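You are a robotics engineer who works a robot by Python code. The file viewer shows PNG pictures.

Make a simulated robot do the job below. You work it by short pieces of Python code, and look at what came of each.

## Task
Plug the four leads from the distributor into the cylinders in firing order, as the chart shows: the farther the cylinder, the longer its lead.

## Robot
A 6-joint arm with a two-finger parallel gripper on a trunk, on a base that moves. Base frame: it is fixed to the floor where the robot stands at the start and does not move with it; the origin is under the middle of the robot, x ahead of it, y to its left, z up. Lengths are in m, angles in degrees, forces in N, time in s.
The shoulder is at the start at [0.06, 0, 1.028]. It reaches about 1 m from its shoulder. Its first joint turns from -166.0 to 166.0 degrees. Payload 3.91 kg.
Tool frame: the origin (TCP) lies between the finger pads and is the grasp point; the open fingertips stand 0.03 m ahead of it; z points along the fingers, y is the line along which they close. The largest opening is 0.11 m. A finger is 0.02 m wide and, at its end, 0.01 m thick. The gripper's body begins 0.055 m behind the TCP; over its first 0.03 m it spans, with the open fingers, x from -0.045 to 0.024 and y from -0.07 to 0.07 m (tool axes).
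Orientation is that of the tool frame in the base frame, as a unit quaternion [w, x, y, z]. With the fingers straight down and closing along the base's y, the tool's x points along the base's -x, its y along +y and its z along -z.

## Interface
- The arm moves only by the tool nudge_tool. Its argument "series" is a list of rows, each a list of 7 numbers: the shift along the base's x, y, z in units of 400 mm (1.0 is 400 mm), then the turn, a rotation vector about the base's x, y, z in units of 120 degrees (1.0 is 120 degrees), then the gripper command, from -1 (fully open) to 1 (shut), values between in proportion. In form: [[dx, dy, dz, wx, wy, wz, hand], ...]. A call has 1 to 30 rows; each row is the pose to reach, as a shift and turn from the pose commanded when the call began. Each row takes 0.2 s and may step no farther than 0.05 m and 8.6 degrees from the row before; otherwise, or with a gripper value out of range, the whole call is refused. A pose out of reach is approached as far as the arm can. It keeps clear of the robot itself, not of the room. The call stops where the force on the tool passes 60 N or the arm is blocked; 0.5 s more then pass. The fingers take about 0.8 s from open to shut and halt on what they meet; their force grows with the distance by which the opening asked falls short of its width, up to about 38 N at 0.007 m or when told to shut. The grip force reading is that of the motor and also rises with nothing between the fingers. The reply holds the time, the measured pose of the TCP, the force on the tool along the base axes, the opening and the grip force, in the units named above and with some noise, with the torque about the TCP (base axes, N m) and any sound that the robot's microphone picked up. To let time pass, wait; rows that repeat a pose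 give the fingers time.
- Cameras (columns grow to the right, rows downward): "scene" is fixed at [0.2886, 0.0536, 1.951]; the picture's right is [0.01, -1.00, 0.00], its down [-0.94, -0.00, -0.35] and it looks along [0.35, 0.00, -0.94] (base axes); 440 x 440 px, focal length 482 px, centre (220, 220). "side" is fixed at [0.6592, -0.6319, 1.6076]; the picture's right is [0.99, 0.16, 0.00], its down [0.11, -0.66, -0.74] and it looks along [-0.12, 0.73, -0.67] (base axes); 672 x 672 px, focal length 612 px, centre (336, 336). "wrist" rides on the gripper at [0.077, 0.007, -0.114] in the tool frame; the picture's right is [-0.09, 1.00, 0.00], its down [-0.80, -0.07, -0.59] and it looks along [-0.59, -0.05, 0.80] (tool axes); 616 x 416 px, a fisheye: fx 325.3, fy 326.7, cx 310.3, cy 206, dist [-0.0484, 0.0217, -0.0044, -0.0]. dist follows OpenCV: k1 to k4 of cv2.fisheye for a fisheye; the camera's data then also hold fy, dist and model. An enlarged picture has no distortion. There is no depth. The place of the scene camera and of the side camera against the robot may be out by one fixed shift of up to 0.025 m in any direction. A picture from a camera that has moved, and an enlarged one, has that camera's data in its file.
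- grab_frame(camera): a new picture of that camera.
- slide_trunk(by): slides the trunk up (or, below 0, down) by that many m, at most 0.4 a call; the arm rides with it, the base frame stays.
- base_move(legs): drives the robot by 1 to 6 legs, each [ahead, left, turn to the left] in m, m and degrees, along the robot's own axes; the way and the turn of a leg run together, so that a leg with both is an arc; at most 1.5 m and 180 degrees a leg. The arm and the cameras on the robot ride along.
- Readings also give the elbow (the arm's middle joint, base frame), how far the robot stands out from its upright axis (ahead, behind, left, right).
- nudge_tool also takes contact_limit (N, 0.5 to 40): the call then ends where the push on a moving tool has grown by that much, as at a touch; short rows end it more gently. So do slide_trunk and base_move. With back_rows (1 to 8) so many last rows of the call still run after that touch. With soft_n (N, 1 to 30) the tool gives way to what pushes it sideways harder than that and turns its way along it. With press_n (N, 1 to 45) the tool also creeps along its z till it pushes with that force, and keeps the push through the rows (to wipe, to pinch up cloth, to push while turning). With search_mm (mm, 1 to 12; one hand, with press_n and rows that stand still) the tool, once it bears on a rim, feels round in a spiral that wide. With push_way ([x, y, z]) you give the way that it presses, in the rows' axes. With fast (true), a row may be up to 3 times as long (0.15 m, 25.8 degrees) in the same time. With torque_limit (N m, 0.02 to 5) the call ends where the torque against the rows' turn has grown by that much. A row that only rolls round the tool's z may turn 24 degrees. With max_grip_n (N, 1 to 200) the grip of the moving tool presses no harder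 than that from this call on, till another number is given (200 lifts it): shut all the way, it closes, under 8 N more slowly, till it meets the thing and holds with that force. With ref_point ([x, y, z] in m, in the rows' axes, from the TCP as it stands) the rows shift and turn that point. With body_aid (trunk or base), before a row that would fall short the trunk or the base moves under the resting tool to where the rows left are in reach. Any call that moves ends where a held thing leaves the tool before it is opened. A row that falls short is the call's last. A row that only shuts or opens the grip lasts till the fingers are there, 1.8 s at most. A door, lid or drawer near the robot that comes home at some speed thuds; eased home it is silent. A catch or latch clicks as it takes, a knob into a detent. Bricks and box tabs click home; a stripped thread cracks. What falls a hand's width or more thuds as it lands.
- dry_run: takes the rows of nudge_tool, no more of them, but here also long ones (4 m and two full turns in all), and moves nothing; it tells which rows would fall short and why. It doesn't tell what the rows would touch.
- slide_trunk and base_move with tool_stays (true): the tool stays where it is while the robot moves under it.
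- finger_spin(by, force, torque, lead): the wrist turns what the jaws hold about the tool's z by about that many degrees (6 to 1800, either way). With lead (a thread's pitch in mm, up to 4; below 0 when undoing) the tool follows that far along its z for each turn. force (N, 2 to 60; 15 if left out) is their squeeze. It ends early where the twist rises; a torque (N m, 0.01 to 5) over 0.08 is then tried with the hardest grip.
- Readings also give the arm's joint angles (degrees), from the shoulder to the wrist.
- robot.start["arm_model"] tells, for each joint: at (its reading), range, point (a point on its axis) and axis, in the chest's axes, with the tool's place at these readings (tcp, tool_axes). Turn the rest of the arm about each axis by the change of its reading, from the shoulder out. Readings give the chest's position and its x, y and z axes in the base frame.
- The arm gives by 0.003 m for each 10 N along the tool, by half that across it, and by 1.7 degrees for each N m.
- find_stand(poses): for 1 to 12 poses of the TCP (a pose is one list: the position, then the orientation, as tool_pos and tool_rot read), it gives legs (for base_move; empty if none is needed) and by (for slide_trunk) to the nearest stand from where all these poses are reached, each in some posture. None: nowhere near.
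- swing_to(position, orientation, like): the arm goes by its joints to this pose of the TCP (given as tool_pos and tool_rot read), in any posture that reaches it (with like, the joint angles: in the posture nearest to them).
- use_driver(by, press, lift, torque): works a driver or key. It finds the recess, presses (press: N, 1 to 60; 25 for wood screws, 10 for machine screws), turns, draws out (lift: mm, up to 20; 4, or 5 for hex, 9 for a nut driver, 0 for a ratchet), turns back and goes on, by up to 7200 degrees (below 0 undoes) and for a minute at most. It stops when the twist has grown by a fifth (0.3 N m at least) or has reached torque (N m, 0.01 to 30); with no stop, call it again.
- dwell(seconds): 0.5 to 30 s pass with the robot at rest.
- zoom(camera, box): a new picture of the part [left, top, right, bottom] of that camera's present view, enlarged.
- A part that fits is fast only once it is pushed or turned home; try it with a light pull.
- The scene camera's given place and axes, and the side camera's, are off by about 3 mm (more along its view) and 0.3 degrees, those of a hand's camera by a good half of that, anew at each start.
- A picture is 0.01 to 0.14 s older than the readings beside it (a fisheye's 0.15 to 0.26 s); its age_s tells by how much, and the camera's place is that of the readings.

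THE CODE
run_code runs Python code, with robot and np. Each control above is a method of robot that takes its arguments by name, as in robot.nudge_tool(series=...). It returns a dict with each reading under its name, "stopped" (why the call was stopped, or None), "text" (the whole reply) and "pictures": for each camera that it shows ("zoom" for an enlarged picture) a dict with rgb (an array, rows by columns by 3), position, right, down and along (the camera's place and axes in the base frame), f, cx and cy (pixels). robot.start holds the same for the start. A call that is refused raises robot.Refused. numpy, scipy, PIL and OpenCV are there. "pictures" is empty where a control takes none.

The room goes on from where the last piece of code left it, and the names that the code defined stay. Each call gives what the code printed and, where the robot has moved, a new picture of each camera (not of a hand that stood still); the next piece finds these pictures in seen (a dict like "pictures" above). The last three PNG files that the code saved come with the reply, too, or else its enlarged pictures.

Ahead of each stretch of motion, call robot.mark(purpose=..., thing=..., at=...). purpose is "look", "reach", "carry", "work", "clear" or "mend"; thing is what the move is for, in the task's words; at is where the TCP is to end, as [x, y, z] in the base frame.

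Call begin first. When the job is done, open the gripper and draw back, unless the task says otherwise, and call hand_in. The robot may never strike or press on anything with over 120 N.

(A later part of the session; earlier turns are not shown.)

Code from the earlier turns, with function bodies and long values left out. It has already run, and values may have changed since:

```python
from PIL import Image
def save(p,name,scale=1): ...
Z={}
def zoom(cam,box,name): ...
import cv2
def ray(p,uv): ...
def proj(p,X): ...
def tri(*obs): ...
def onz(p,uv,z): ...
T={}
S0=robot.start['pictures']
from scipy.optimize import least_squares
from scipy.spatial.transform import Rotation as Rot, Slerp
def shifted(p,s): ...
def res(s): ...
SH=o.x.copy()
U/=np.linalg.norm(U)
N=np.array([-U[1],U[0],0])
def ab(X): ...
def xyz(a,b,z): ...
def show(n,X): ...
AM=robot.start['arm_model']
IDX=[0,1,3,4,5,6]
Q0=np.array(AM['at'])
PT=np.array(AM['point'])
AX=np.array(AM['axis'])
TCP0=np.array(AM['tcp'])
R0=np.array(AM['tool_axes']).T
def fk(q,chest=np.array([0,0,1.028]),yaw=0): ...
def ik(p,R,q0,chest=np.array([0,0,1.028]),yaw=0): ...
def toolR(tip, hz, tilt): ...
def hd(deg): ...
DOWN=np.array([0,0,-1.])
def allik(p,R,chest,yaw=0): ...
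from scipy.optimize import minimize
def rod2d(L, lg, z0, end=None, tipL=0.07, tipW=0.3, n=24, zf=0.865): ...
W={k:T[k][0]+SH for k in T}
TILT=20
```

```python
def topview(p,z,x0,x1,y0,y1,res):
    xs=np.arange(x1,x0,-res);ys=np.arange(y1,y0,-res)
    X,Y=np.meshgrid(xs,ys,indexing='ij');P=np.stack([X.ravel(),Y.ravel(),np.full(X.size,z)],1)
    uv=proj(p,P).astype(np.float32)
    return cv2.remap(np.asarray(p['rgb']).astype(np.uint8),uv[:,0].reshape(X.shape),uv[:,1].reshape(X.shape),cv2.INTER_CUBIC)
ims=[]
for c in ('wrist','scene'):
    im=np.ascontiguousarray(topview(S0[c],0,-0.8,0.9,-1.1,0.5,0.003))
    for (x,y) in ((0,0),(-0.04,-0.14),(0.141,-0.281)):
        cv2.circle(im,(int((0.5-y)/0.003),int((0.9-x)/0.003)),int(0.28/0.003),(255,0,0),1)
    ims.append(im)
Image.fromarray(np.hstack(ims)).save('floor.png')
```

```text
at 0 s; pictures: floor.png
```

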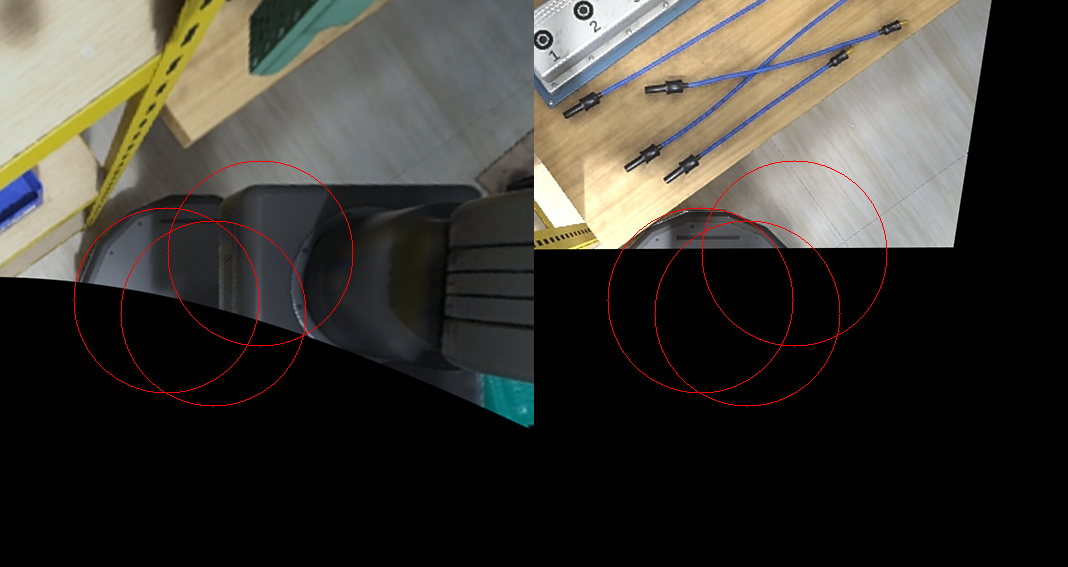

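```python
ST=robot.start
def rep(r):
    global ST
    ST=r
    print({k:r[k] for k in ('stopped','time','tool_pos','tool_rot','contact_force','ft_torque','finger_gap','gripper_force','joint angles') if k in r})
    return r
robot.mark(purpose='reach',thing='the longest lead (cylinder 1), distributor end',at=[0.72,-0.22,0.89])
r=rep(robot.base_move(legs=[[-0.03,-0.13,0],[0.171,-0.151,0]]))
print(r['text'])
```

```text
{'stopped': None, 'time': 3.0, 'tool_pos': [0.2882, 0.0385, 1.1869], 'tool_rot': [0.0, 0.0, 1.0, 0.0], 'contact_force': [-0.5, 0.2, 0.1], 'ft_torque': [0.04, -0.03, 0.01], 'finger_gap': 0.1103, 'gripper_force': 0.0, 'joint angles': [-86.3, 2.0, 0.0, 90.7, 0.0, 87.3, 86.3]}
time: 3.0
tool_pos: [0.2882, 0.0385, 1.1869]
tool_rot: [0.0, 0.0, 1.0, 0.0]
contact_force: [-0.5, 0.2, 0.1]
ft_torque: [0.04, -0.03, 0.01]
finger_gap: 0.1103
gripper_force: 0.0
joint angles: [-86.3, 2.0, 0.0, 90.7, 0.0, 87.3, 86.3]
elbow: [0.2013, -0.3148, 1.4556]
trunk travel left (down, up): [-0.443, 0.097]
robot x, y, heading: [0.1427, -0.2769, -0.0]
stands out: [0.28, 0.28, 0.388, 0.28]
chest position: [0.1428, -0.2793, 1.0283]
chest axes: [[1.0, -0.0001, 0.0004], [0.0001, 1.0, -0.0006], [-0.0004, 0.0006, 1.0]]
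at 3 s; pictures: scene, wrist, side
```

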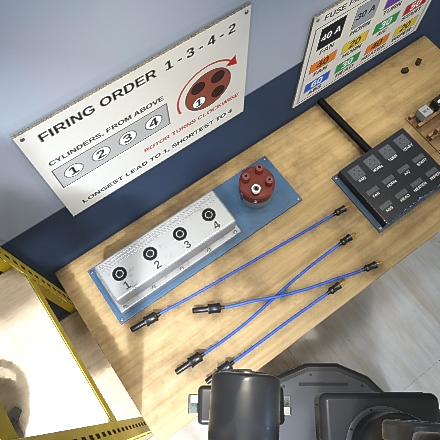

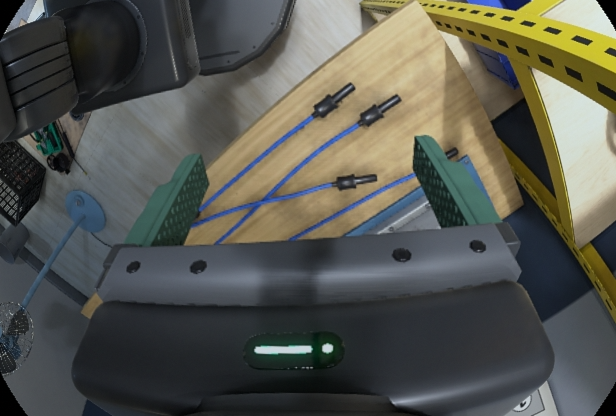

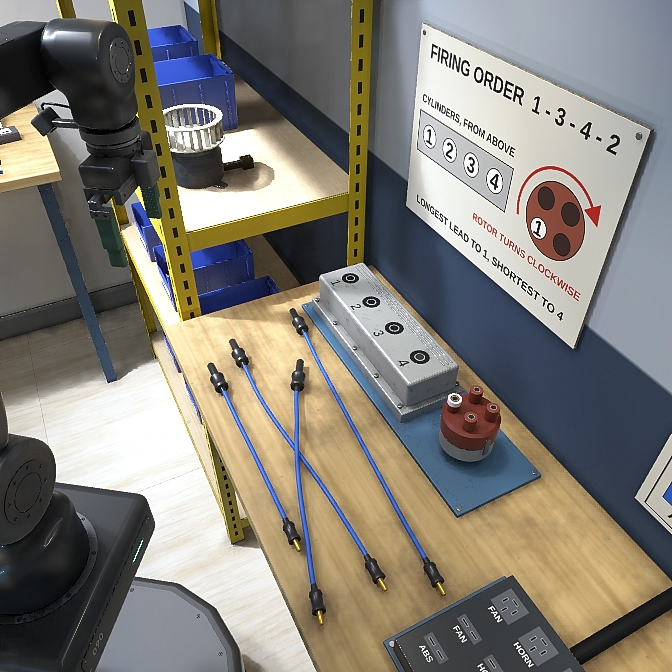

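```python
P1=dict(seen)
zoom('wrist',[295,70,415,200],'w1_boots')
zoom('side',[70,160,182,272],'d1_hand')
zoom('wrist',[120,110,520,260],'w1_fing')
for k in ('B_tip','B_back','C_tip','C_back','D_tip','D_back'): print(k,proj(Z['w1_boots'],W[k]))
```

```text
w1_boots (616, 616, 3) {'position': array([0.2102, 0.045 , 1.3026]), 'right': array([0.0882, 0.9961, 0.    ]), 'down': array([ 0.8005, -0.0709,  0.5951]), 'along': array([ 0.5928, -0.0525, -0.8037]), 'f': 1374.6, 'cx': 94.7, 'cy': 641.0, 'age_s': 0.177}
d1_hand (672, 672, 3) {'position': array([ 0.6592, -0.6319,  1.6076]), 'right': array([0.9874, 0.158 , 0.    ]), 'down': array([ 0.1055, -0.6594, -0.7444]), 'along': array([-0.1176,  0.735 , -0.6678]), 'f': 3672.3, 'cx': 1596.0, 'cy': 1056.0, 'age_s': 0.11}
w1_fing (616, 616, 3) {'position': array([0.2102, 0.045 , 1.3026]), 'right': array([0.0882, 0.9961, 0.    ]), 'down': array([ 0.8005, -0.0709,  0.5951]), 'along': array([ 0.5928, -0.0525, -0.8037]), 'f': 409.1, 'cx': 287.4, 'cy': 341.8, 'age_s': 0.177}
B_tip [[504.603  143.5936]]
B_back [[310.1193 280.0335]]
C_tip [[384.113  518.9985]]
C_back [[188.0877 553.4395]]
D_tip [[288.72    98.0544]]
D_back [[107.4902 252.1509]]
at 3 s; pictures: w1_boots.png, d1_hand.png, w1_fing.png
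```

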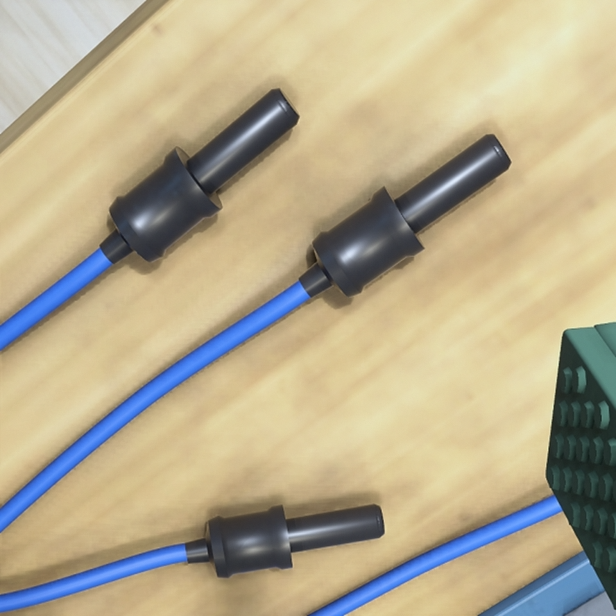

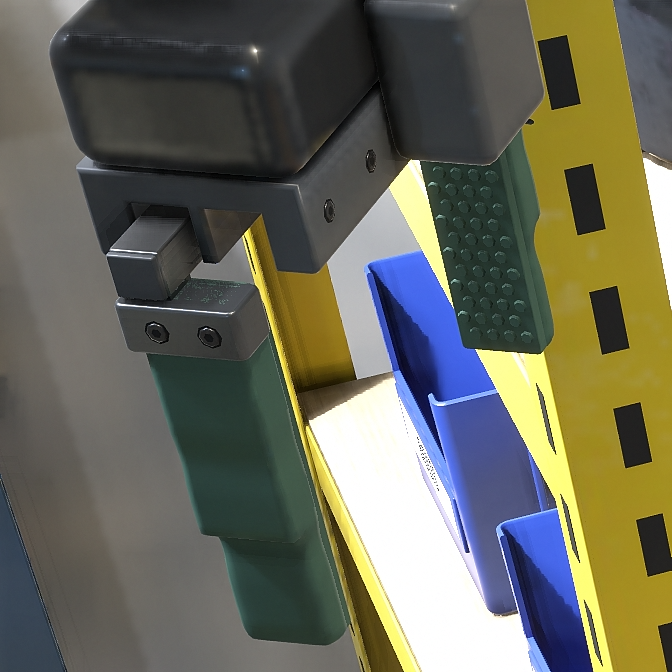

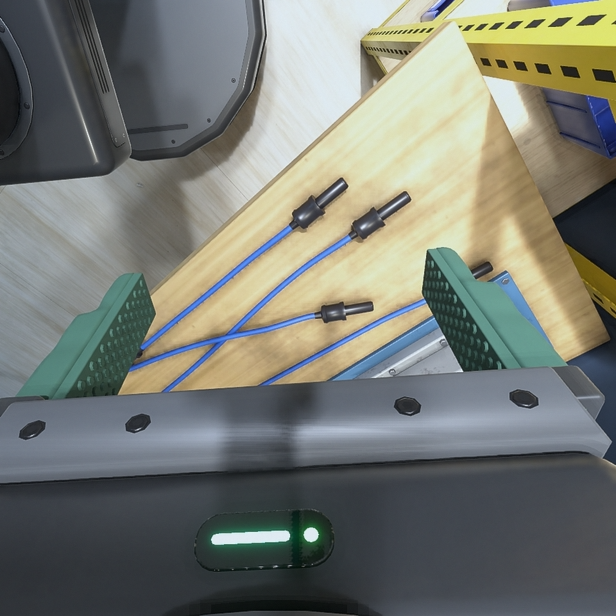

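```python
for i in range(5):
    r=robot.grab_frame(camera='wrist');p=r['pictures']['wrist']
    print(r.get('time'),r.get('tool_pos'),r.get('tool_rot'),p['position'],p['along'],p['right'])
print(r.keys());print(r['text'])
```

```text
None None None [0.2102 0.045  1.3026] [ 0.5928 -0.0525 -0.8037] [0.0882 0.9961 0.    ]
None None None [0.2102 0.045  1.3026] [ 0.5928 -0.0525 -0.8037] [0.0882 0.9961 0.    ]
None None None [0.2102 0.045  1.3026] [ 0.5928 -0.0525 -0.8037] [0.0882 0.9961 0.    ]
None None None [0.2102 0.045  1.3026] [ 0.5928 -0.0525 -0.8037] [0.0882 0.9961 0.    ]
None None None [0.2102 0.045  1.3026] [ 0.5928 -0.0525 -0.8037] [0.0882 0.9961 0.    ]
dict_keys(['stopped', 'text', 'taken', 'pictures'])
taken
at 3 s; pictures: none, as the robot has not moved
```

```python
from scipy.interpolate import CubicSpline, PchipInterpolator
from scipy.spatial.transform import RotationSpline
def q2R(q): return Rot.from_quat([q[1],q[2],q[3],q[0]]).as_matrix()
def cur(): return np.array(ST['tool_pos'],float),q2R(ST['tool_rot'])
def joints(): return np.array(ST['joint angles'])[IDX]
GAP=[0.11]
def g_of(gap): return float(np.clip(1-gap/0.055,-1,1))
def plan(wps,gap=None,vmax=0.036,wmax=7.0,nmin=3,start=None,gfrac=(0.0,0.7)):
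    # wps: list of (pos,R); returns rows and the absolute poses
    p0,R0_=start if start is not None else cur()
    Ps=np.array([p0]+[np.array(w[0],float) for w in wps]);Rs=Rot.from_matrix([R0_]+[w[1] for w in wps])
    d=[max(np.linalg.norm(Ps[i+1]-Ps[i])/vmax,np.degrees((Rs[i+1]*Rs[i].inv()).magnitude())/wmax,1e-3) for i in range(len(wps))]
    s=np.r_[0,np.cumsum(d)]
    fp=PchipInterpolator(s,Ps) if len(s)>2 else (lambda t: Ps[0]+np.outer(t/s[-1],Ps[1]-Ps[0]))
    fr=Slerp(s,Rs)
    n=max(nmin,int(np.ceil(s[-1]))+2)
    while True:
        v=np.minimum(1,np.minimum(np.arange(1,n+1),np.arange(n,0,-1))/3.0)
        t=np.minimum(np.cumsum(v)/v.sum()*s[-1],s[-1])
        P=fp(t);R=fr(t)
        PP=np.vstack([p0,P]);RR=Rot.concatenate([Rs[0],R])
        if np.linalg.norm(np.diff(PP,axis=0),axis=1).max()<0.049 and np.degrees((RR[1:]*RR[:-1].inv()).magnitude()).max()<8.4: break
        n+=1
    g0=GAP[0];g1=g0 if gap is None else gap
    rows=[]
    for i in range(n):
        f=np.clip(((i+1)/n-gfrac[0])/(gfrac[1]-gfrac[0]),0,1)
        rows.append([*((P[i]-p0)/0.4),*(np.degrees((R[i]*Rs[0].inv()).as_rotvec())/120),g_of(g0+(g1-g0)*f)])
    return [[float(x) for x in r] for r in rows],P,R.as_matrix()
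def check(P,R,verbose=True,q=None):
    q=joints() if q is None else q;ch=np.array(ST['chest position']);out=[]
    for p,r in zip(P,R):
        q,e=ik(p,r,q,ch);out.append(np.r_[q,e*1000])
    out=np.array(out)
    if verbose: print(np.round(out[::max(1,len(out)//10)]).astype(int).tolist(),np.round(out[-1]).astype(int).tolist(),'max step',np.round(np.abs(np.diff(out[:,:6],axis=0)).max(0)))
    return out
def go(wps,gap=None,kw={},**k):
    rows,P,R=plan(wps,gap,**k)
    assert len(rows)<=30,len(rows)
    r=rep(robot.nudge_tool(series=rows,**kw))
    if gap is not None: GAP[0]=gap
    print('err mm',np.round((np.array(r['tool_pos'])-P[-1])*1000,1),'deg',np.round(np.degrees(Rot.from_matrix(q2R(r['tool_rot'])@R[-1].T).as_rotvec()),2))
    if r['stopped']: print(r['text'])
    return r
def unit(v): v=np.array(v,float);return v/np.linalg.norm(v)
ZT=0.860
d=W['A_ptip']-W['A_pback'];d[2]=0;d=unit(d)
G=W['A_pback']+0.023*d;G[2]=ZT+0.0088
Rg=toolR(d,DOWN,TILT);Pg=G-0.0257*Rg[:,2]
Ppre=Pg-0.05*Rg[:,2]
print(G,Pg,Ppre)
rows,P,R=plan([(Ppre+[-0.03,0.03,0.06],Rg),(Ppre,Rg)],0.045)
print(len(rows));check(P,R)
print(robot.dry_run(series=rows)['text'])
```

```text
[ 0.7271 -0.2266  0.8688] [ 0.7225 -0.2191  0.893 ] [ 0.7137 -0.2045  0.9399]
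18
[[-84, 2, 91, 0, 87, 86, 0], [-80, 2, 91, -1, 87, 84, 0], [-74, 2, 92, -3, 86, 82, 0], [-68, 3, 93, -4, 85, 81, 0], [-62, 5, 93, -6, 83, 80, 0], [-57, 7, 93, -8, 81, 79, 0], [-52, 9, 94, -9, 78, 79, 0], [-48, 11, 94, -11, 75, 80, 0], [-44, 14, 94, -12, 72, 82, 0], [-41, 17, 94, -14, 69, 84, 0], [-37, 20, 94, -16, 66, 86, 0], [-35, 23, 94, -18, 63, 89, 0], [-32, 26, 94, -20, 61, 93, 0], [-30, 30, 93, -22, 58, 96, 0], [-27, 33, 92, -24, 56, 100, 0], [-25, 36, 92, -26, 52, 100, 0], [-23, 39, 92, -27, 49, 100, 0], [-23, 40, 93, -27, 48, 100, 0]] [-23, 40, 93, -27, 48, 100, 0] max step [6. 3. 1. 2. 4. 4.]
every row is in reach
at 3 s; pictures: scene, wrist, side
```

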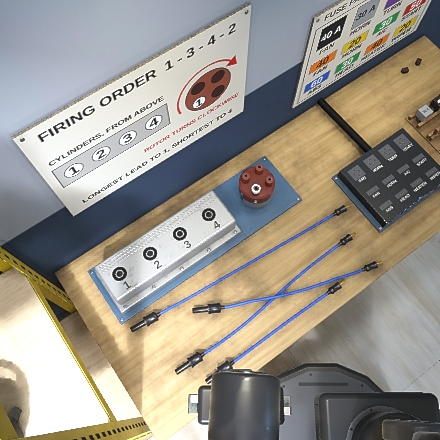

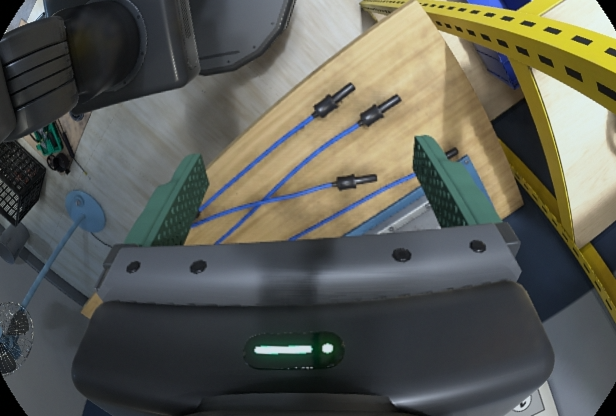

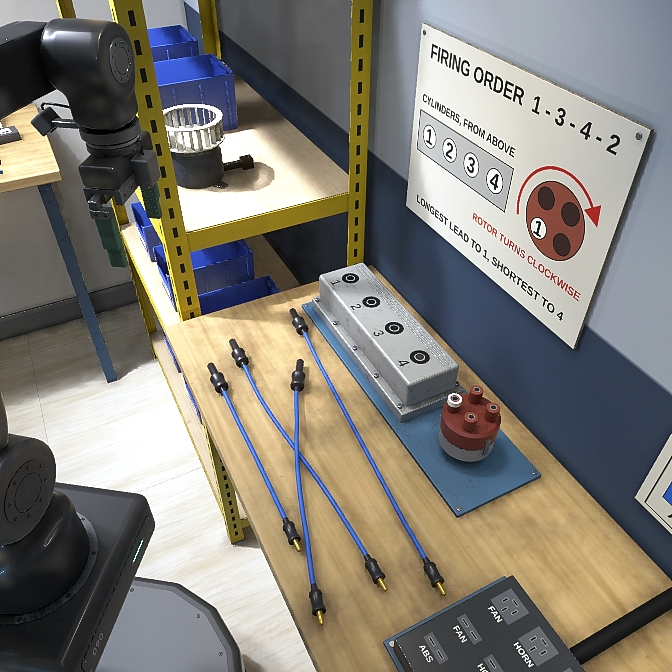

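```python
robot.mark(purpose='reach',thing='the longest lead (cylinder 1), distributor end',at=Pg.tolist())
r=go([(Ppre+[-0.03,0.03,0.06],Rg),(Ppre,Rg)],0.04)
def camtool(p,r):
    R=q2R(r['tool_rot']);return R.T@(np.array(p['position'])-r['tool_pos']),R.T@p['along'],R.T@p['right']
print(camtool(r['pictures']['wrist'],r),camtool(S0['wrist'],robot.start))
zoom('wrist',[240,50,380,190],'w2_pin')
print(proj(Z['w2_pin'],[W['A_ptip'],W['A_pback'],G]))
```

```text
{'stopped': None, 'time': 7.7, 'tool_pos': [0.7131, -0.2042, 0.9403], 'tool_rot': [0.15, 0.483, 0.858, -0.085], 'contact_force': [0.2, -1.0, -0.3], 'ft_torque': [-0.02, 0.04, -0.01], 'finger_gap': 0.0399, 'gripper_force': 0.1, 'joint angles': [-22.6, 39.6, 0.0, 92.4, -27.0, 48.0, 99.5]}
err mm [-0.6  0.3  0.4] deg [ 0.09  0.12 -0.02]
Traceback (most recent call last):
  File "code17", line 6, in <module>
    print(camtool(r['pictures']['wrist'],r),camtool(S0['wrist'],robot.start))
                  ~~~~~~~~~~~~~^^^^^^^^^
KeyError: 'wrist'
at 8 s; pictures: scene, wrist, side
```

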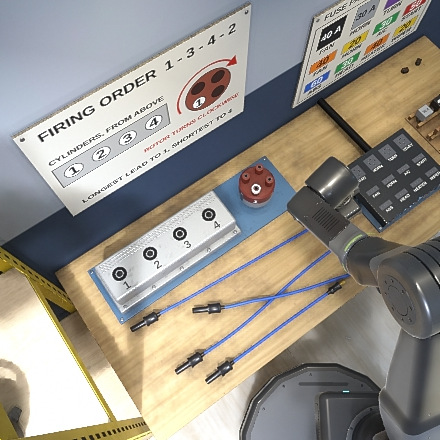

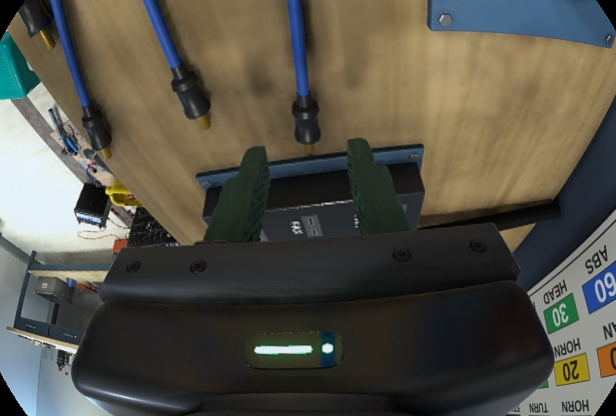

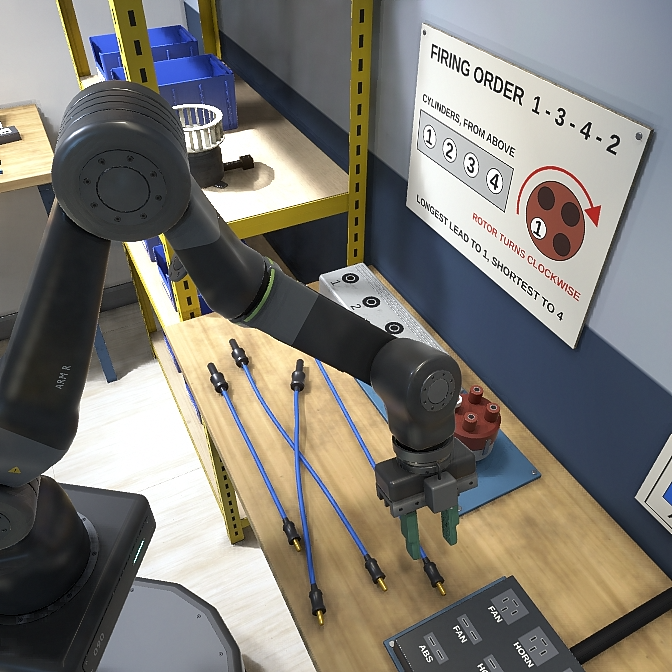

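```python
P2=dict(seen)
print(camtool(P2['wrist'],ST),camtool(S0['wrist'],robot.start))
zoom('wrist',[240,60,380,200],'w2_pin')
print(proj(Z['w2_pin'],[W['A_ptip'],W['A_pback'],G]))
zoom('side',[375,495,487,607],'d2_hand')
zoom('wrist',[400,0,616,100],'w2_plate')
p,R=cur()
print(proj(shifted(Z['d2_hand'],SH),[p+R@[sx*0.01,sy*0.02,0.03] for sy in (-1,1) for sx in (-1,1)]))
print(proj(Z['w2_pin'],[p+R@[sx*0.01,sy*0.02,0.03] for sy in (-1,1) for sx in (-1,1)]))
```

```text
(array([ 0.0766,  0.0069, -0.1146]), array([-0.5931, -0.0512,  0.8035]), array([-0.0867,  0.9962, -0.0005])) (array([ 0.0786,  0.0054, -0.1125]), array([-0.5932, -0.055 ,  0.8032]), array([-0.0886,  0.9961,  0.0028]))
w2_pin (616, 616, 3) {'position': array([ 0.6615, -0.1057,  1.0221]), 'right': array([0.894, 0.447, 0.029]), 'down': array([ 0.2263, -0.5066,  0.8319]), 'along': array([ 0.3866, -0.7372, -0.5541]), 'f': 1294.6, 'cx': 309.3, 'cy': 639.6, 'age_s': 0.196}
[[323.7665 427.6642]
 [297.0958 184.523 ]
 [310.3134 305.8119]]
d2_hand (672, 672, 3) {'position': array([ 0.6592, -0.6319,  1.6076]), 'right': array([0.9874, 0.158 , 0.    ]), 'down': array([ 0.1055, -0.6594, -0.7444]), 'along': array([-0.1176,  0.735 , -0.6678]), 'f': 3672.3, 'cx': -234.0, 'cy': -954.0, 'age_s': 0.063}
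w2_plate (616, 616, 3) {'position': array([ 0.6615, -0.1057,  1.0221]), 'right': array([0.894, 0.447, 0.029]), 'down': array([ 0.2263, -0.5066,  0.8319]), 'along': array([ 0.3866, -0.7372, -0.5541]), 'f': 333.3, 'cx': -99.1, 'cy': 714.7, 'age_s': 0.196}
[[271.6492 365.635 ]
 [226.0598 303.9448]
 [443.2854 297.5403]
 [394.4894 238.2772]]
[[161.0819 525.2237]
 [135.5921 384.6584]
 [468.3466 502.0959]
 [466.0284 357.904 ]]
at 8 s; pictures: w2_pin.png, d2_hand.png, w2_plate.png
```

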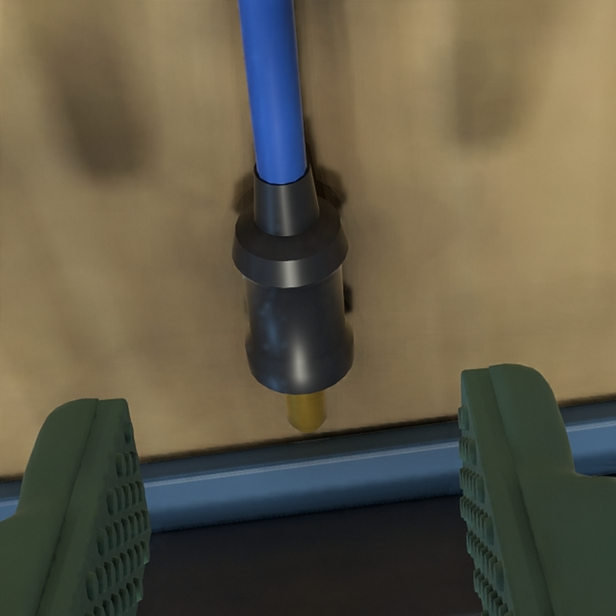

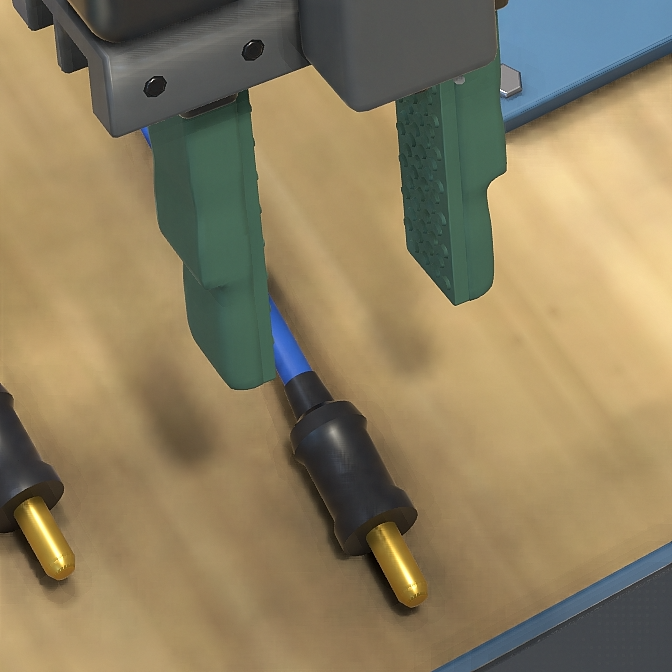

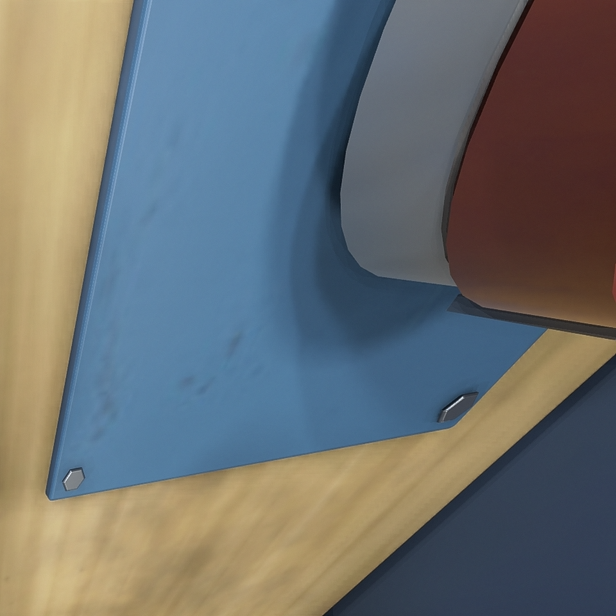

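```python
# ---- bundle adjustment ----
CAMT=np.array([0.077,0.0065,-0.114])
SHOT={}   # picture name -> (camera, shot id)
POSE={}   # shot id -> (tcp, R, gap)
def addshot(i,r): POSE[i]=(np.array(r['tool_pos'],float),q2R(r['tool_rot']),r['finger_gap'])
addshot(0,robot.start);addshot(1,{'tool_pos':[0.2882,0.0385,1.1869],'tool_rot':[0,0,1,0.0005],'finger_gap':0.1103});addshot(2,ST)
OBS=[]  # (picture, point name or ('tool',shot,xyz), uv, sigma px)
def camof(n): return {'s':'scene','d':'side','w':'wrist'}[n[0]]
def shotof(n):
    k=n.split('_')[0][1:];return int(k) if k else 0
def ob(pic,pt,uv,sg=2.0): OBS.append((pic,pt,np.array(uv,float),sg))
for n,a,b in [('t1',(199,210.5),(236,191)),('t3',(143,141.5),(382,131)),('t4',(217,93),(493,251)),('t2',(273,161),(343,314.5))]: ob('s_dist',n,a,1);ob('d_dist',n,b,1.5)
for n,a,b in [('c1',(53,325),(194,135)),('c2',(165.5,251),(294.5,249.5)),('c3',(274.5,179),(404.5,374.5)),('c4',(380,108.5),(526,513))]: ob('s_head',n,a,1);ob('d_head',n,b,1.5)
for n,a,b,c in [('C_back',(384,99),(512,463),(187,552)),('B_back',(308,270),(263,343),(304,289)),('D_back',(418,298),(166,467),(105,254))]: ob('s_boots',n,a,1.5);ob('d_boots',n,b,3);ob('w1_boots',n,c,2)
ob('s_pins','A_pback',(124,88),1.5);ob('d_pins','A_pback',(547,295),2);ob('d2_hand','A_pback',(299,381),3);ob('w2_pin','A_pback',(281,172),4)
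ob('s_pins','A_ptip',(200,45),1.5);ob('d2_hand','A_ptip',(413,600),3);ob('w2_pin','A_ptip',(307,424),5)
ob('s_dist','bolt1',(429,265),1.5);ob('s_dist','bolt2',(246,47),1.5);ob('w2_plate','bolt1',(74,479),1.5);ob('w2_plate','bolt2',(460,408),3);ob('d2_hand','bolt1',(506,78),3)
def fing(pic,shot,sx,sy,uv,sg=3): ob(pic,('tool',shot,np.array([sx*0.0097,sy*(POSE[shot][2]/2+0.0005),0.03])),uv,sg)
fing('w2_pin',2,1,-1,(127,399));fing('w2_pin',2,-1,-1,(150,535),4);fing('w2_pin',2,1,1,(462,370));fing('w2_pin',2,-1,1,(461,510),4)
fing('d2_hand',2,-1,-1,(274,378));fing('d2_hand',2,-1,1,(456,305));fing('d2_hand',2,1,1,(408,250))
fing('d1_hand',1,1,1,(463,348));fing('d1_hand',1,-1,1,(541,353),5)
fing('w1_boots',1,1,1,(563,330));fing('w1_boots',1,-1,1,(546,475),4)
fing('w0_boots',0,1,-1,(141,84));fing('w0_boots',0,-1,-1,(183,209),4)
CAL={}
def corr(pic,name=None,cal=None):
    cal=CAL if cal is None else cal
    p=Z[pic] if name is None else pic;name=pic if name is None else name
    c=camof(name);q=dict(p);A=np.stack([p['right'],p['down'],p['along']],1)
    if c=='wrist':
        e=cal['wrist'];n=cal.get(('n',shotof(name)),np.zeros(6))
        q['position']=np.array(p['position'])+A@e[:3]+n[:3];A=Rot.from_rotvec(n[3:]).as_matrix()@A@Rot.from_rotvec(e[3:]).as_matrix()
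    else:
        e=cal[c];q['position']=np.array(p['position'])+cal['sh']+A@e[:3];A=A@Rot.from_rotvec(e[3:]).as_matrix()
    q['right'],q['down'],q['along']=A.T;return q
def bundle(verbose=True):
    global CAL
    pts=sorted({o[1] for o in OBS if isinstance(o[1],str)});shots=sorted(POSE)
    init=[]
    for n in pts:
        init.append(W[n] if n in W else tri(*[(Z[o[0]] if camof(o[0])=='wrist' else shifted(Z[o[0]],SH),o[2]) for o in OBS if isinstance(o[1],str) and o[1]==n])[0])
    def un(x):
        c={'sh':x[:3],'scene':x[3:9],'side':x[9:15],'wrist':x[15:21]};k=21
        for s in shots: c[('n',s)]=x[k:k+6];c[('t',s)]=x[k+6:k+9];k+=9
        return c,dict(zip(pts,x[k:].reshape(-1,3)))
    sg=np.r_[[0.02]*3,[.003,.003,.005,.005,.005,.005]*2,[.0017,.0017,.0025,.003,.003,.003],[.0005,.0005,.0005,.001,.001,.001,.0008,.0008,.0008]*len(shots)]
    pics={o[0] for o in OBS}
    def f(x):
        c,P=un(x);r=[x[:len(sg)]/sg];C={k:corr(k,None,c) for k in pics}
        for pic,pt,uv,s in OBS:
            if isinstance(pt,str): X=P[pt]
            else: t,R,_=POSE[pt[1]];X=t+c[('t',pt[1])]+R@pt[2]
            r.append((proj(C[pic],X)[0]-uv)/s)
        zs=[P[k][2] for k in ('t1','t2','t3','t4')];r.append((np.array(zs)-np.mean(zs))/0.0002)
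        zs=[P[k][2] for k in ('c1','c2','c3','c4')];r.append((np.array(zs)-np.mean(zs))/0.0002)
        return np.concatenate(r)
    x0=np.r_[SH,np.zeros(len(sg)-3),np.ravel(init)]
    o=least_squares(f,x0,x_scale=0.001,loss='soft_l1',f_scale=2)
    CAL,P=un(o.x);W.update({k:v.copy() for k,v in P.items()})
    if verbose:
        for k,v in CAL.items(): print(k,np.round(v*1000,1))
        for k,v in P.items(): print(k,v)
        rr=o.fun[len(sg):-8].reshape(-1,2)
        for ob_,e in zip(OBS,rr):
            if np.abs(e).max()>1.5: print('big',ob_[0],ob_[1],e)
bundle()
```

```text
sh [ 4.8 13.8  2.7]
scene [ 0.6  0.4  2.6 -0.4  1.9  1.1]
side [ 0.3 -1.4 -0.1  2.1  0.   3.7]
wrist [ 1.4  0.1 -1.5  0.7  0.3 -0.1]
('n', 0) [ 0.3  0.2  0.1  0.1 -0.2  0.1]
('t', 0) [-1.  -0.5 -0.2]
('n', 1) [-0.1 -0.   0.  -0.1  0.1 -0.1]
('t', 1) [ 0.  -0.1 -0.2]
('n', 2) [-0.2  0.2 -0.2  0.2  0.1 -0. ]
('t', 2) [ 0.6 -0.3  0.6]
A_pback [ 0.7135 -0.2055  0.8686]
A_ptip [ 0.7393 -0.2498  0.8679]
B_back [0.3902 0.0998 0.8714]
C_back [0.4904 0.056  0.8708]
D_back [0.3734 0.0354 0.871 ]
bolt1 [ 0.7569 -0.1236  0.8687]
bolt2 [ 0.8651 -0.0455  0.8688]
c1 [0.5477 0.2814 0.9441]
c2 [0.5931 0.2181 0.9441]
c3 [0.6385 0.155  0.9441]
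c4 [0.684  0.092  0.9441]
t1 [ 0.7372 -0.0136  0.9706]
t2 [ 0.7592 -0.0444  0.9705]
t3 [0.7678 0.0085 0.9706]
t4 [ 0.79   -0.0223  0.9706]
at 8 s; pictures: none, as the robot has not moved
```

```python
ZT=0.8597
def grasp(Pg,Rg,wps=[],gap=None,**k):
    rows,P,R=plan(wps+[(Pg,Rg)],gap,vmax=0.025,**k)
    rows+= [rows[-1][:], rows[-1][:6]+[1.0]]
    r=rep(robot.nudge_tool(series=rows));GAP[0]=0.0
    print('err mm',np.round((np.array(r['tool_pos'])-P[-1])*1000,1))
    if r['stopped']: print(r['text'])
    return r
d=W['A_ptip']-W['A_pback'];d[2]=0;d=unit(d)
G=W['A_pback']+0.0232*d;G[2]=ZT+0.0088
Rg=toolR(d,DOWN,TILT);Pg=G-0.0255*Rg[:,2]
print(G,Pg)
r=grasp(Pg,Rg)
addshot(3,ST)
zoom('wrist',[250,110,370,230],'w3_pin')
zoom('side',[385,520,485,620],'d3_hand')
```

```text
[ 0.7252 -0.2255  0.8685] [ 0.7208 -0.218   0.8925]
{'stopped': None, 'time': 9.9, 'tool_pos': [0.7214, -0.2183, 0.8927], 'tool_rot': [0.153, 0.49, 0.854, -0.088], 'contact_force': [-0.4, -0.7, 0.3], 'ft_torque': [-0.03, -0.02, 0.02], 'finger_gap': 0.0152, 'gripper_force': 37.8, 'joint angles': [-20.7, 45.0, 0.0, 93.7, -30.7, 42.0, 103.6]}
err mm [ 0.6 -0.3  0.2]
w3_pin (616, 616, 3) {'position': array([ 0.6699, -0.1191,  0.9735]), 'right': array([0.9021, 0.4306, 0.029 ]), 'down': array([ 0.2149, -0.5064,  0.8351]), 'along': array([ 0.3742, -0.7471, -0.5493]), 'f': 1592.1, 'cx': 309.2, 'cy': 493.8, 'age_s': 0.169}
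d3_hand (672, 672, 3) {'position': array([ 0.6592, -0.6319,  1.6076]), 'right': array([0.9874, 0.158 , 0.    ]), 'down': array([ 0.1055, -0.6594, -0.7444]), 'along': array([-0.1176,  0.735 , -0.6678]), 'f': 4113.0, 'cx': -329.3, 'cy': -1236.5, 'age_s': 0.103}
at 10 s; pictures: scene, wrist, side, w3_pin.png, d3_hand.png
```

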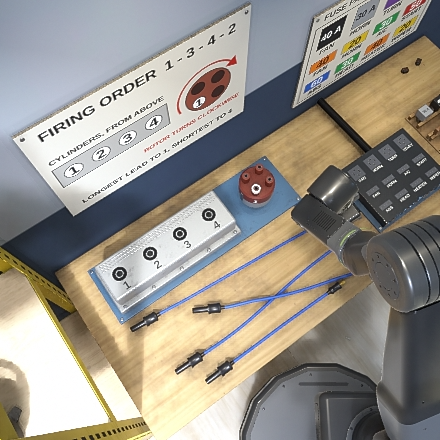

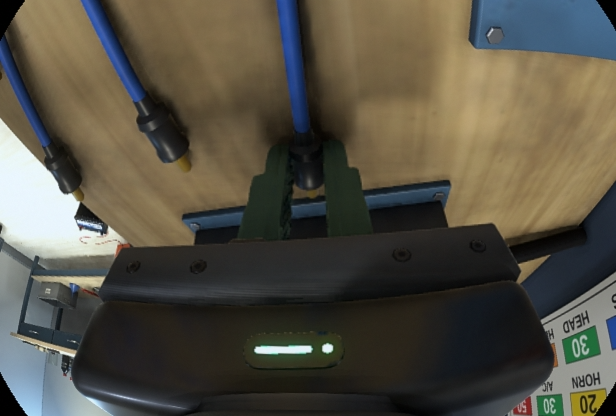

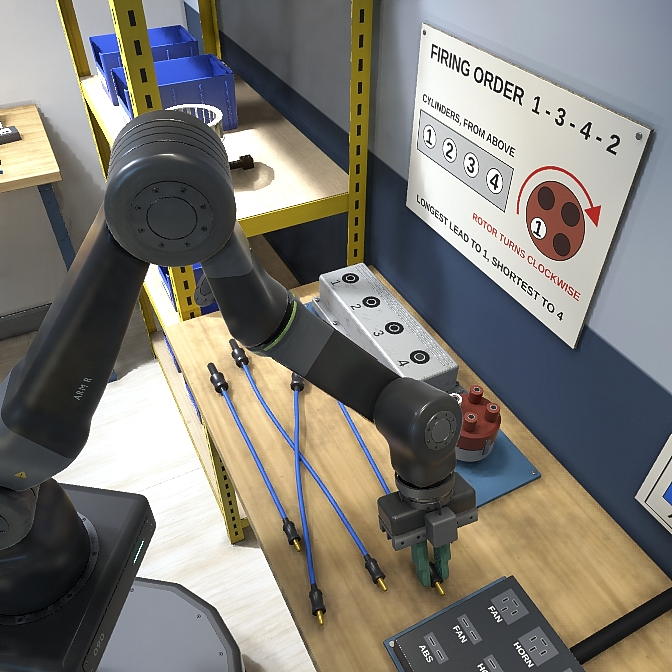

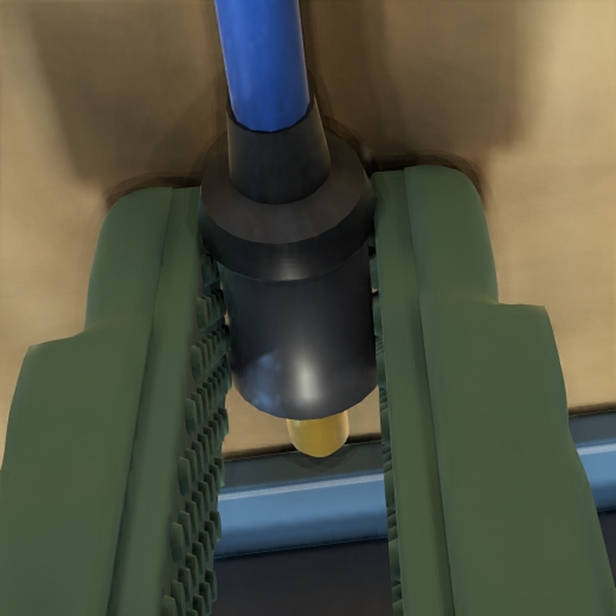

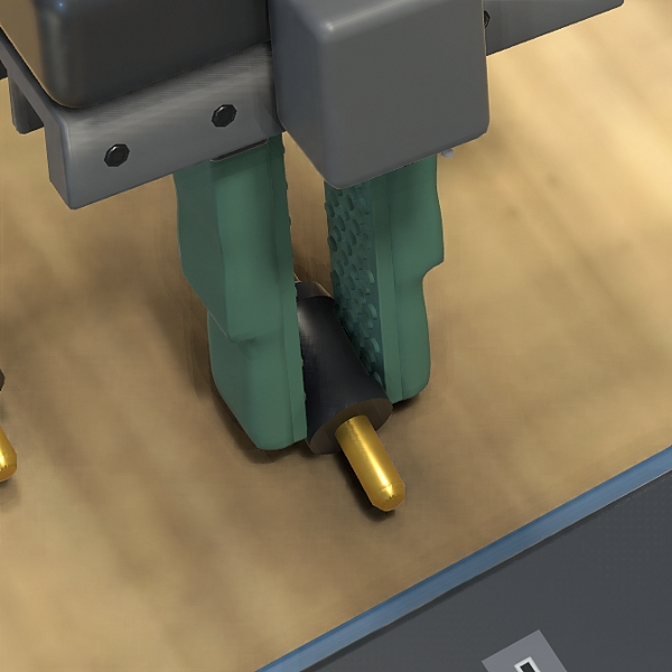

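```python
PIN=[(0,1.7),(2,3.25),(15.5,3.25),(15.5,8.75),(20.5,7.7),(36,7.7),(38.5,8.75),(43,7.2),(43,4.4),(52,3.7)]
BOOT=[(0,5),(1.5,6.1),(35,6.1),(35,11.9),(40,10.7),(57,10.7),(59.5,11.9),(64,10.2),(64,4.4),(73,3.7)]
def ring(c,ax,r,n=48):
    ax=unit(ax);e=unit(np.cross(ax,[0.3,0.5,0.81]));f=np.cross(ax,e);t=np.linspace(0,2*np.pi,n+1)
    return c+r*(np.outer(np.cos(t),e)+np.outer(np.sin(t),f))
def gam(im,g=0.6): return (255*(np.asarray(im)/255.)**g).astype(np.uint8)
def overlay(name,curves,g=0.6,scale=1.5,out=None):
    p=corr(name);im=cv2.resize(gam(p['rgb'],g),None,fx=scale,fy=scale,interpolation=cv2.INTER_CUBIC)
    for C,col in curves:
        uv=proj(p,C)*scale-0.5
        if len(uv)==1: cv2.drawMarker(im,tuple(int(round(x)) for x in uv[0]),col,cv2.MARKER_CROSS,14,1)
        else: cv2.polylines(im,[np.round(uv*16).astype(np.int32)],False,col,1,cv2.LINE_AA,4)
    Image.fromarray(im).save(out or name+'_o.png');return im
def plugc(tip,d,prof,col=(255,0,0)): return [(ring(tip-d*s/1000,d,r/1000),col) for s,r in prof]
p,R=cur()
X,e=tri((corr('w3_pin'),(316,428)),(corr('d3_hand'),(391,501)));print(X,e,R.T@(X-p))
dd=R@np.array([-np.cos(np.radians(20)),0,np.sin(np.radians(20))])
tip=G+dd*0.0288;print(tip,R.T@(tip-p))
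overlay('w3_pin',plugc(tip,dd,PIN));overlay('d3_hand',plugc(tip,dd,PIN));
```

```text
[ 0.7382 -0.2495  0.8679] [0.0002, 0.0002] [-0.0246 -0.0012  0.0356]
[ 0.7397 -0.2504  0.8687] [-0.0263 -0.0004  0.0354]
at 10 s; pictures: w3_pin_o.png, d3_hand_o.png
```

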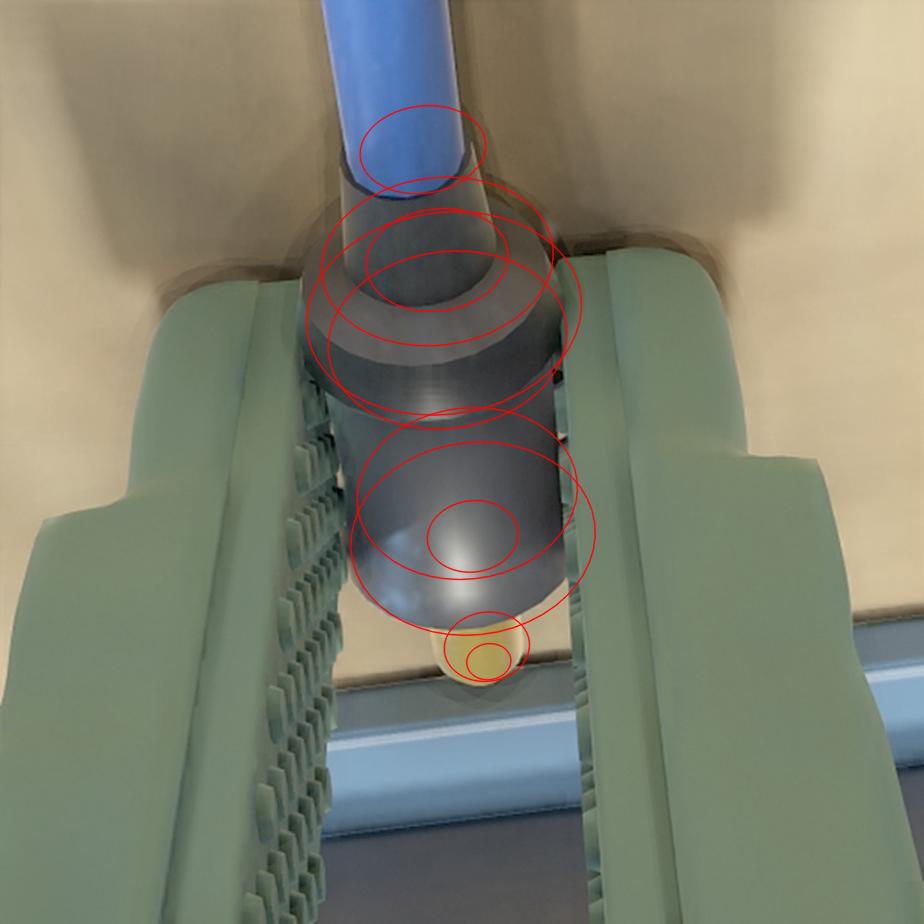

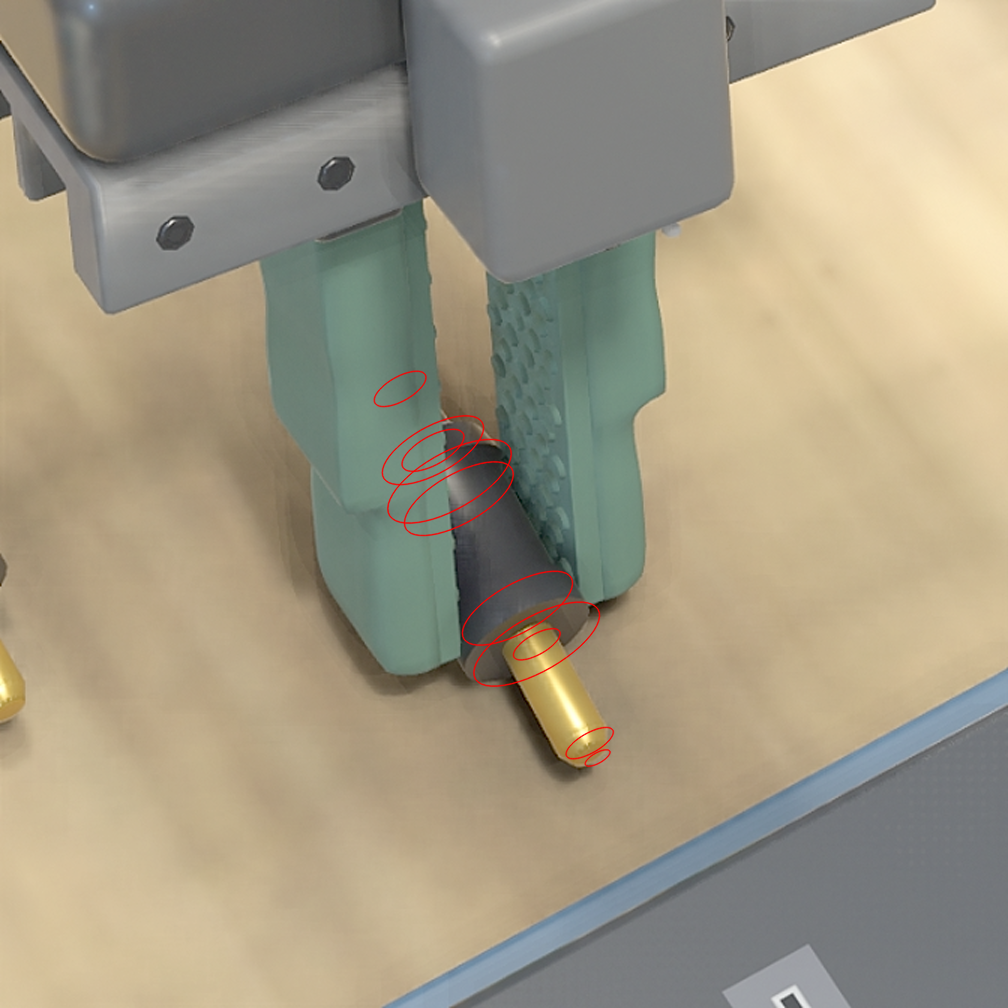

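```python
TIP=np.array([-0.0255,-0.0008,0.0362])
def slerp(Ra,Rb,f): return Slerp([0,1],Rot.from_matrix([Ra,Rb]))(f).as_matrix()
def at_tip(X,R): return (np.array(X)-R@TIP,R)
Ri=toolR(DOWN,hd(90),21.5)
p,R=cur();tip0=p+R@TIP
wps=[at_tip(tip0+[0,0,0.05]-0.01*U,slerp(R,Ri,0.08)),at_tip(xyz(0.55,0.50,0.99),slerp(R,Ri,0.55)),at_tip(W['t1']+xyz(0.02,-0.015,0.03),slerp(R,Ri,0.95)),at_tip(W['t1']+[0,0,0.014],Ri)]
rows,P,RR=plan(wps);print(len(rows));check(P,RR)
print(np.array([ab(a+b@TIP) for a,b in zip(P,RR)]))
```

```text
16
[[-21, 44, 93, -27, 44, 101, 0], [-20, 41, 91, -21, 47, 96, 0], [-19, 38, 88, -13, 51, 89, 0], [-17, 36, 85, -4, 55, 84, 0], [-15, 35, 81, 4, 59, 80, 0], [-14, 34, 79, 11, 63, 78, 0], [-12, 34, 76, 18, 66, 76, 0], [-11, 35, 75, 25, 69, 75, 0], [-9, 35, 73, 32, 70, 74, 0], [-8, 36, 73, 39, 72, 73, 0], [-7, 38, 72, 46, 73, 72, 0], [-6, 39, 72, 53, 74, 71, 0], [-6, 41, 71, 59, 74, 70, 0], [-6, 42, 72, 67, 75, 69, 0], [-7, 44, 72, 71, 74, 67, 0], [-7, 46, 72, 74, 74, 66, 0]] [-7, 46, 72, 74, 74, 66, 0] max step [2. 3. 3. 9. 4. 6.]
[[0.6334 0.4524 0.8801]
 [0.629  0.452  0.9037]
 [0.6219 0.4544 0.9259]
 [0.6127 0.4592 0.9427]
 [0.6017 0.4657 0.9578]
 [0.5893 0.4734 0.9707]
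 [0.576  0.4822 0.9808]
 [0.562  0.4917 0.9874]
 [0.5477 0.5016 0.9902]
 [0.5335 0.513  0.9917]
 [0.5188 0.526  0.9934]
 [0.5032 0.5403 0.9955]
 [0.486  0.5556 0.9977]
 [0.4668 0.5715 1.0001]
 [0.4514 0.5832 0.9934]
 [0.4425 0.5898 0.9846]]
at 10 s; pictures: none, as the robot has not moved
```

```python
wps[2]=at_tip(W['t1']+xyz(0.02,-0.015,0.026),slerp(R,Ri,0.95))
robot.mark(purpose='carry',thing='the longest lead into distributor tower 1',at=at_tip(W['t1']-[0,0,0.017],Ri)[0].tolist())
r=go(wps,wmax=6)
addshot(4,ST)
zoom('wrist',[235,110,385,260],'w4_pin')
zoom('side',[400,330,512,442],'d4_hand')
zoom('scene',[220,150,300,230],'s4_dist')
```

```text
{'stopped': None, 'time': 14.0, 'tool_pos': [0.7377, -0.0388, 1.022], 'tool_rot': [-0.396, 0.584, 0.586, 0.399], 'contact_force': [-0.4, -0.2, -0.8], 'ft_torque': [-0.02, -0.02, -0.02], 'finger_gap': 0.0151, 'gripper_force': 38.4, 'joint angles': [-7.3, 45.2, 0.0, 72.6, 73.8, 73.9, 65.6]}
err mm [-0.3 -0.8  0.5] deg [-0.11 -0.29 -0.  ]
w4_pin (616, 616, 3) {'position': array([ 0.7443, -0.1162,  1.1355]), 'right': array([ 0.9966, -0.0314, -0.0762]), 'down': array([-0.0669, -0.8474, -0.5269]), 'along': array([-0.0481,  0.5302, -0.8466]), 'f': 1263.8, 'cx': 309.2, 'cy': 396.2, 'age_s': 0.183}
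d4_hand (672, 672, 3) {'position': array([ 0.6592, -0.6319,  1.6076]), 'right': array([0.9874, 0.158 , 0.    ]), 'down': array([ 0.1055, -0.6594, -0.7444]), 'along': array([-0.1176,  0.735 , -0.6678]), 'f': 3672.3, 'cx': -384.0, 'cy': 36.0, 'age_s': 0.117}
s4_dist (440, 440, 3) {'position': array([0.2886, 0.0536, 1.951 ]), 'right': array([ 0.005, -1.   ,  0.   ]), 'down': array([-0.9363, -0.0046, -0.3512]), 'along': array([ 0.3512,  0.0017, -0.9363]), 'f': 2653.3, 'cx': 0.0, 'cy': 385.0, 'age_s': 0.116}
at 14 s; pictures: scene, wrist, side, w4_pin.png, d4_hand.png, s4_dist.png
```

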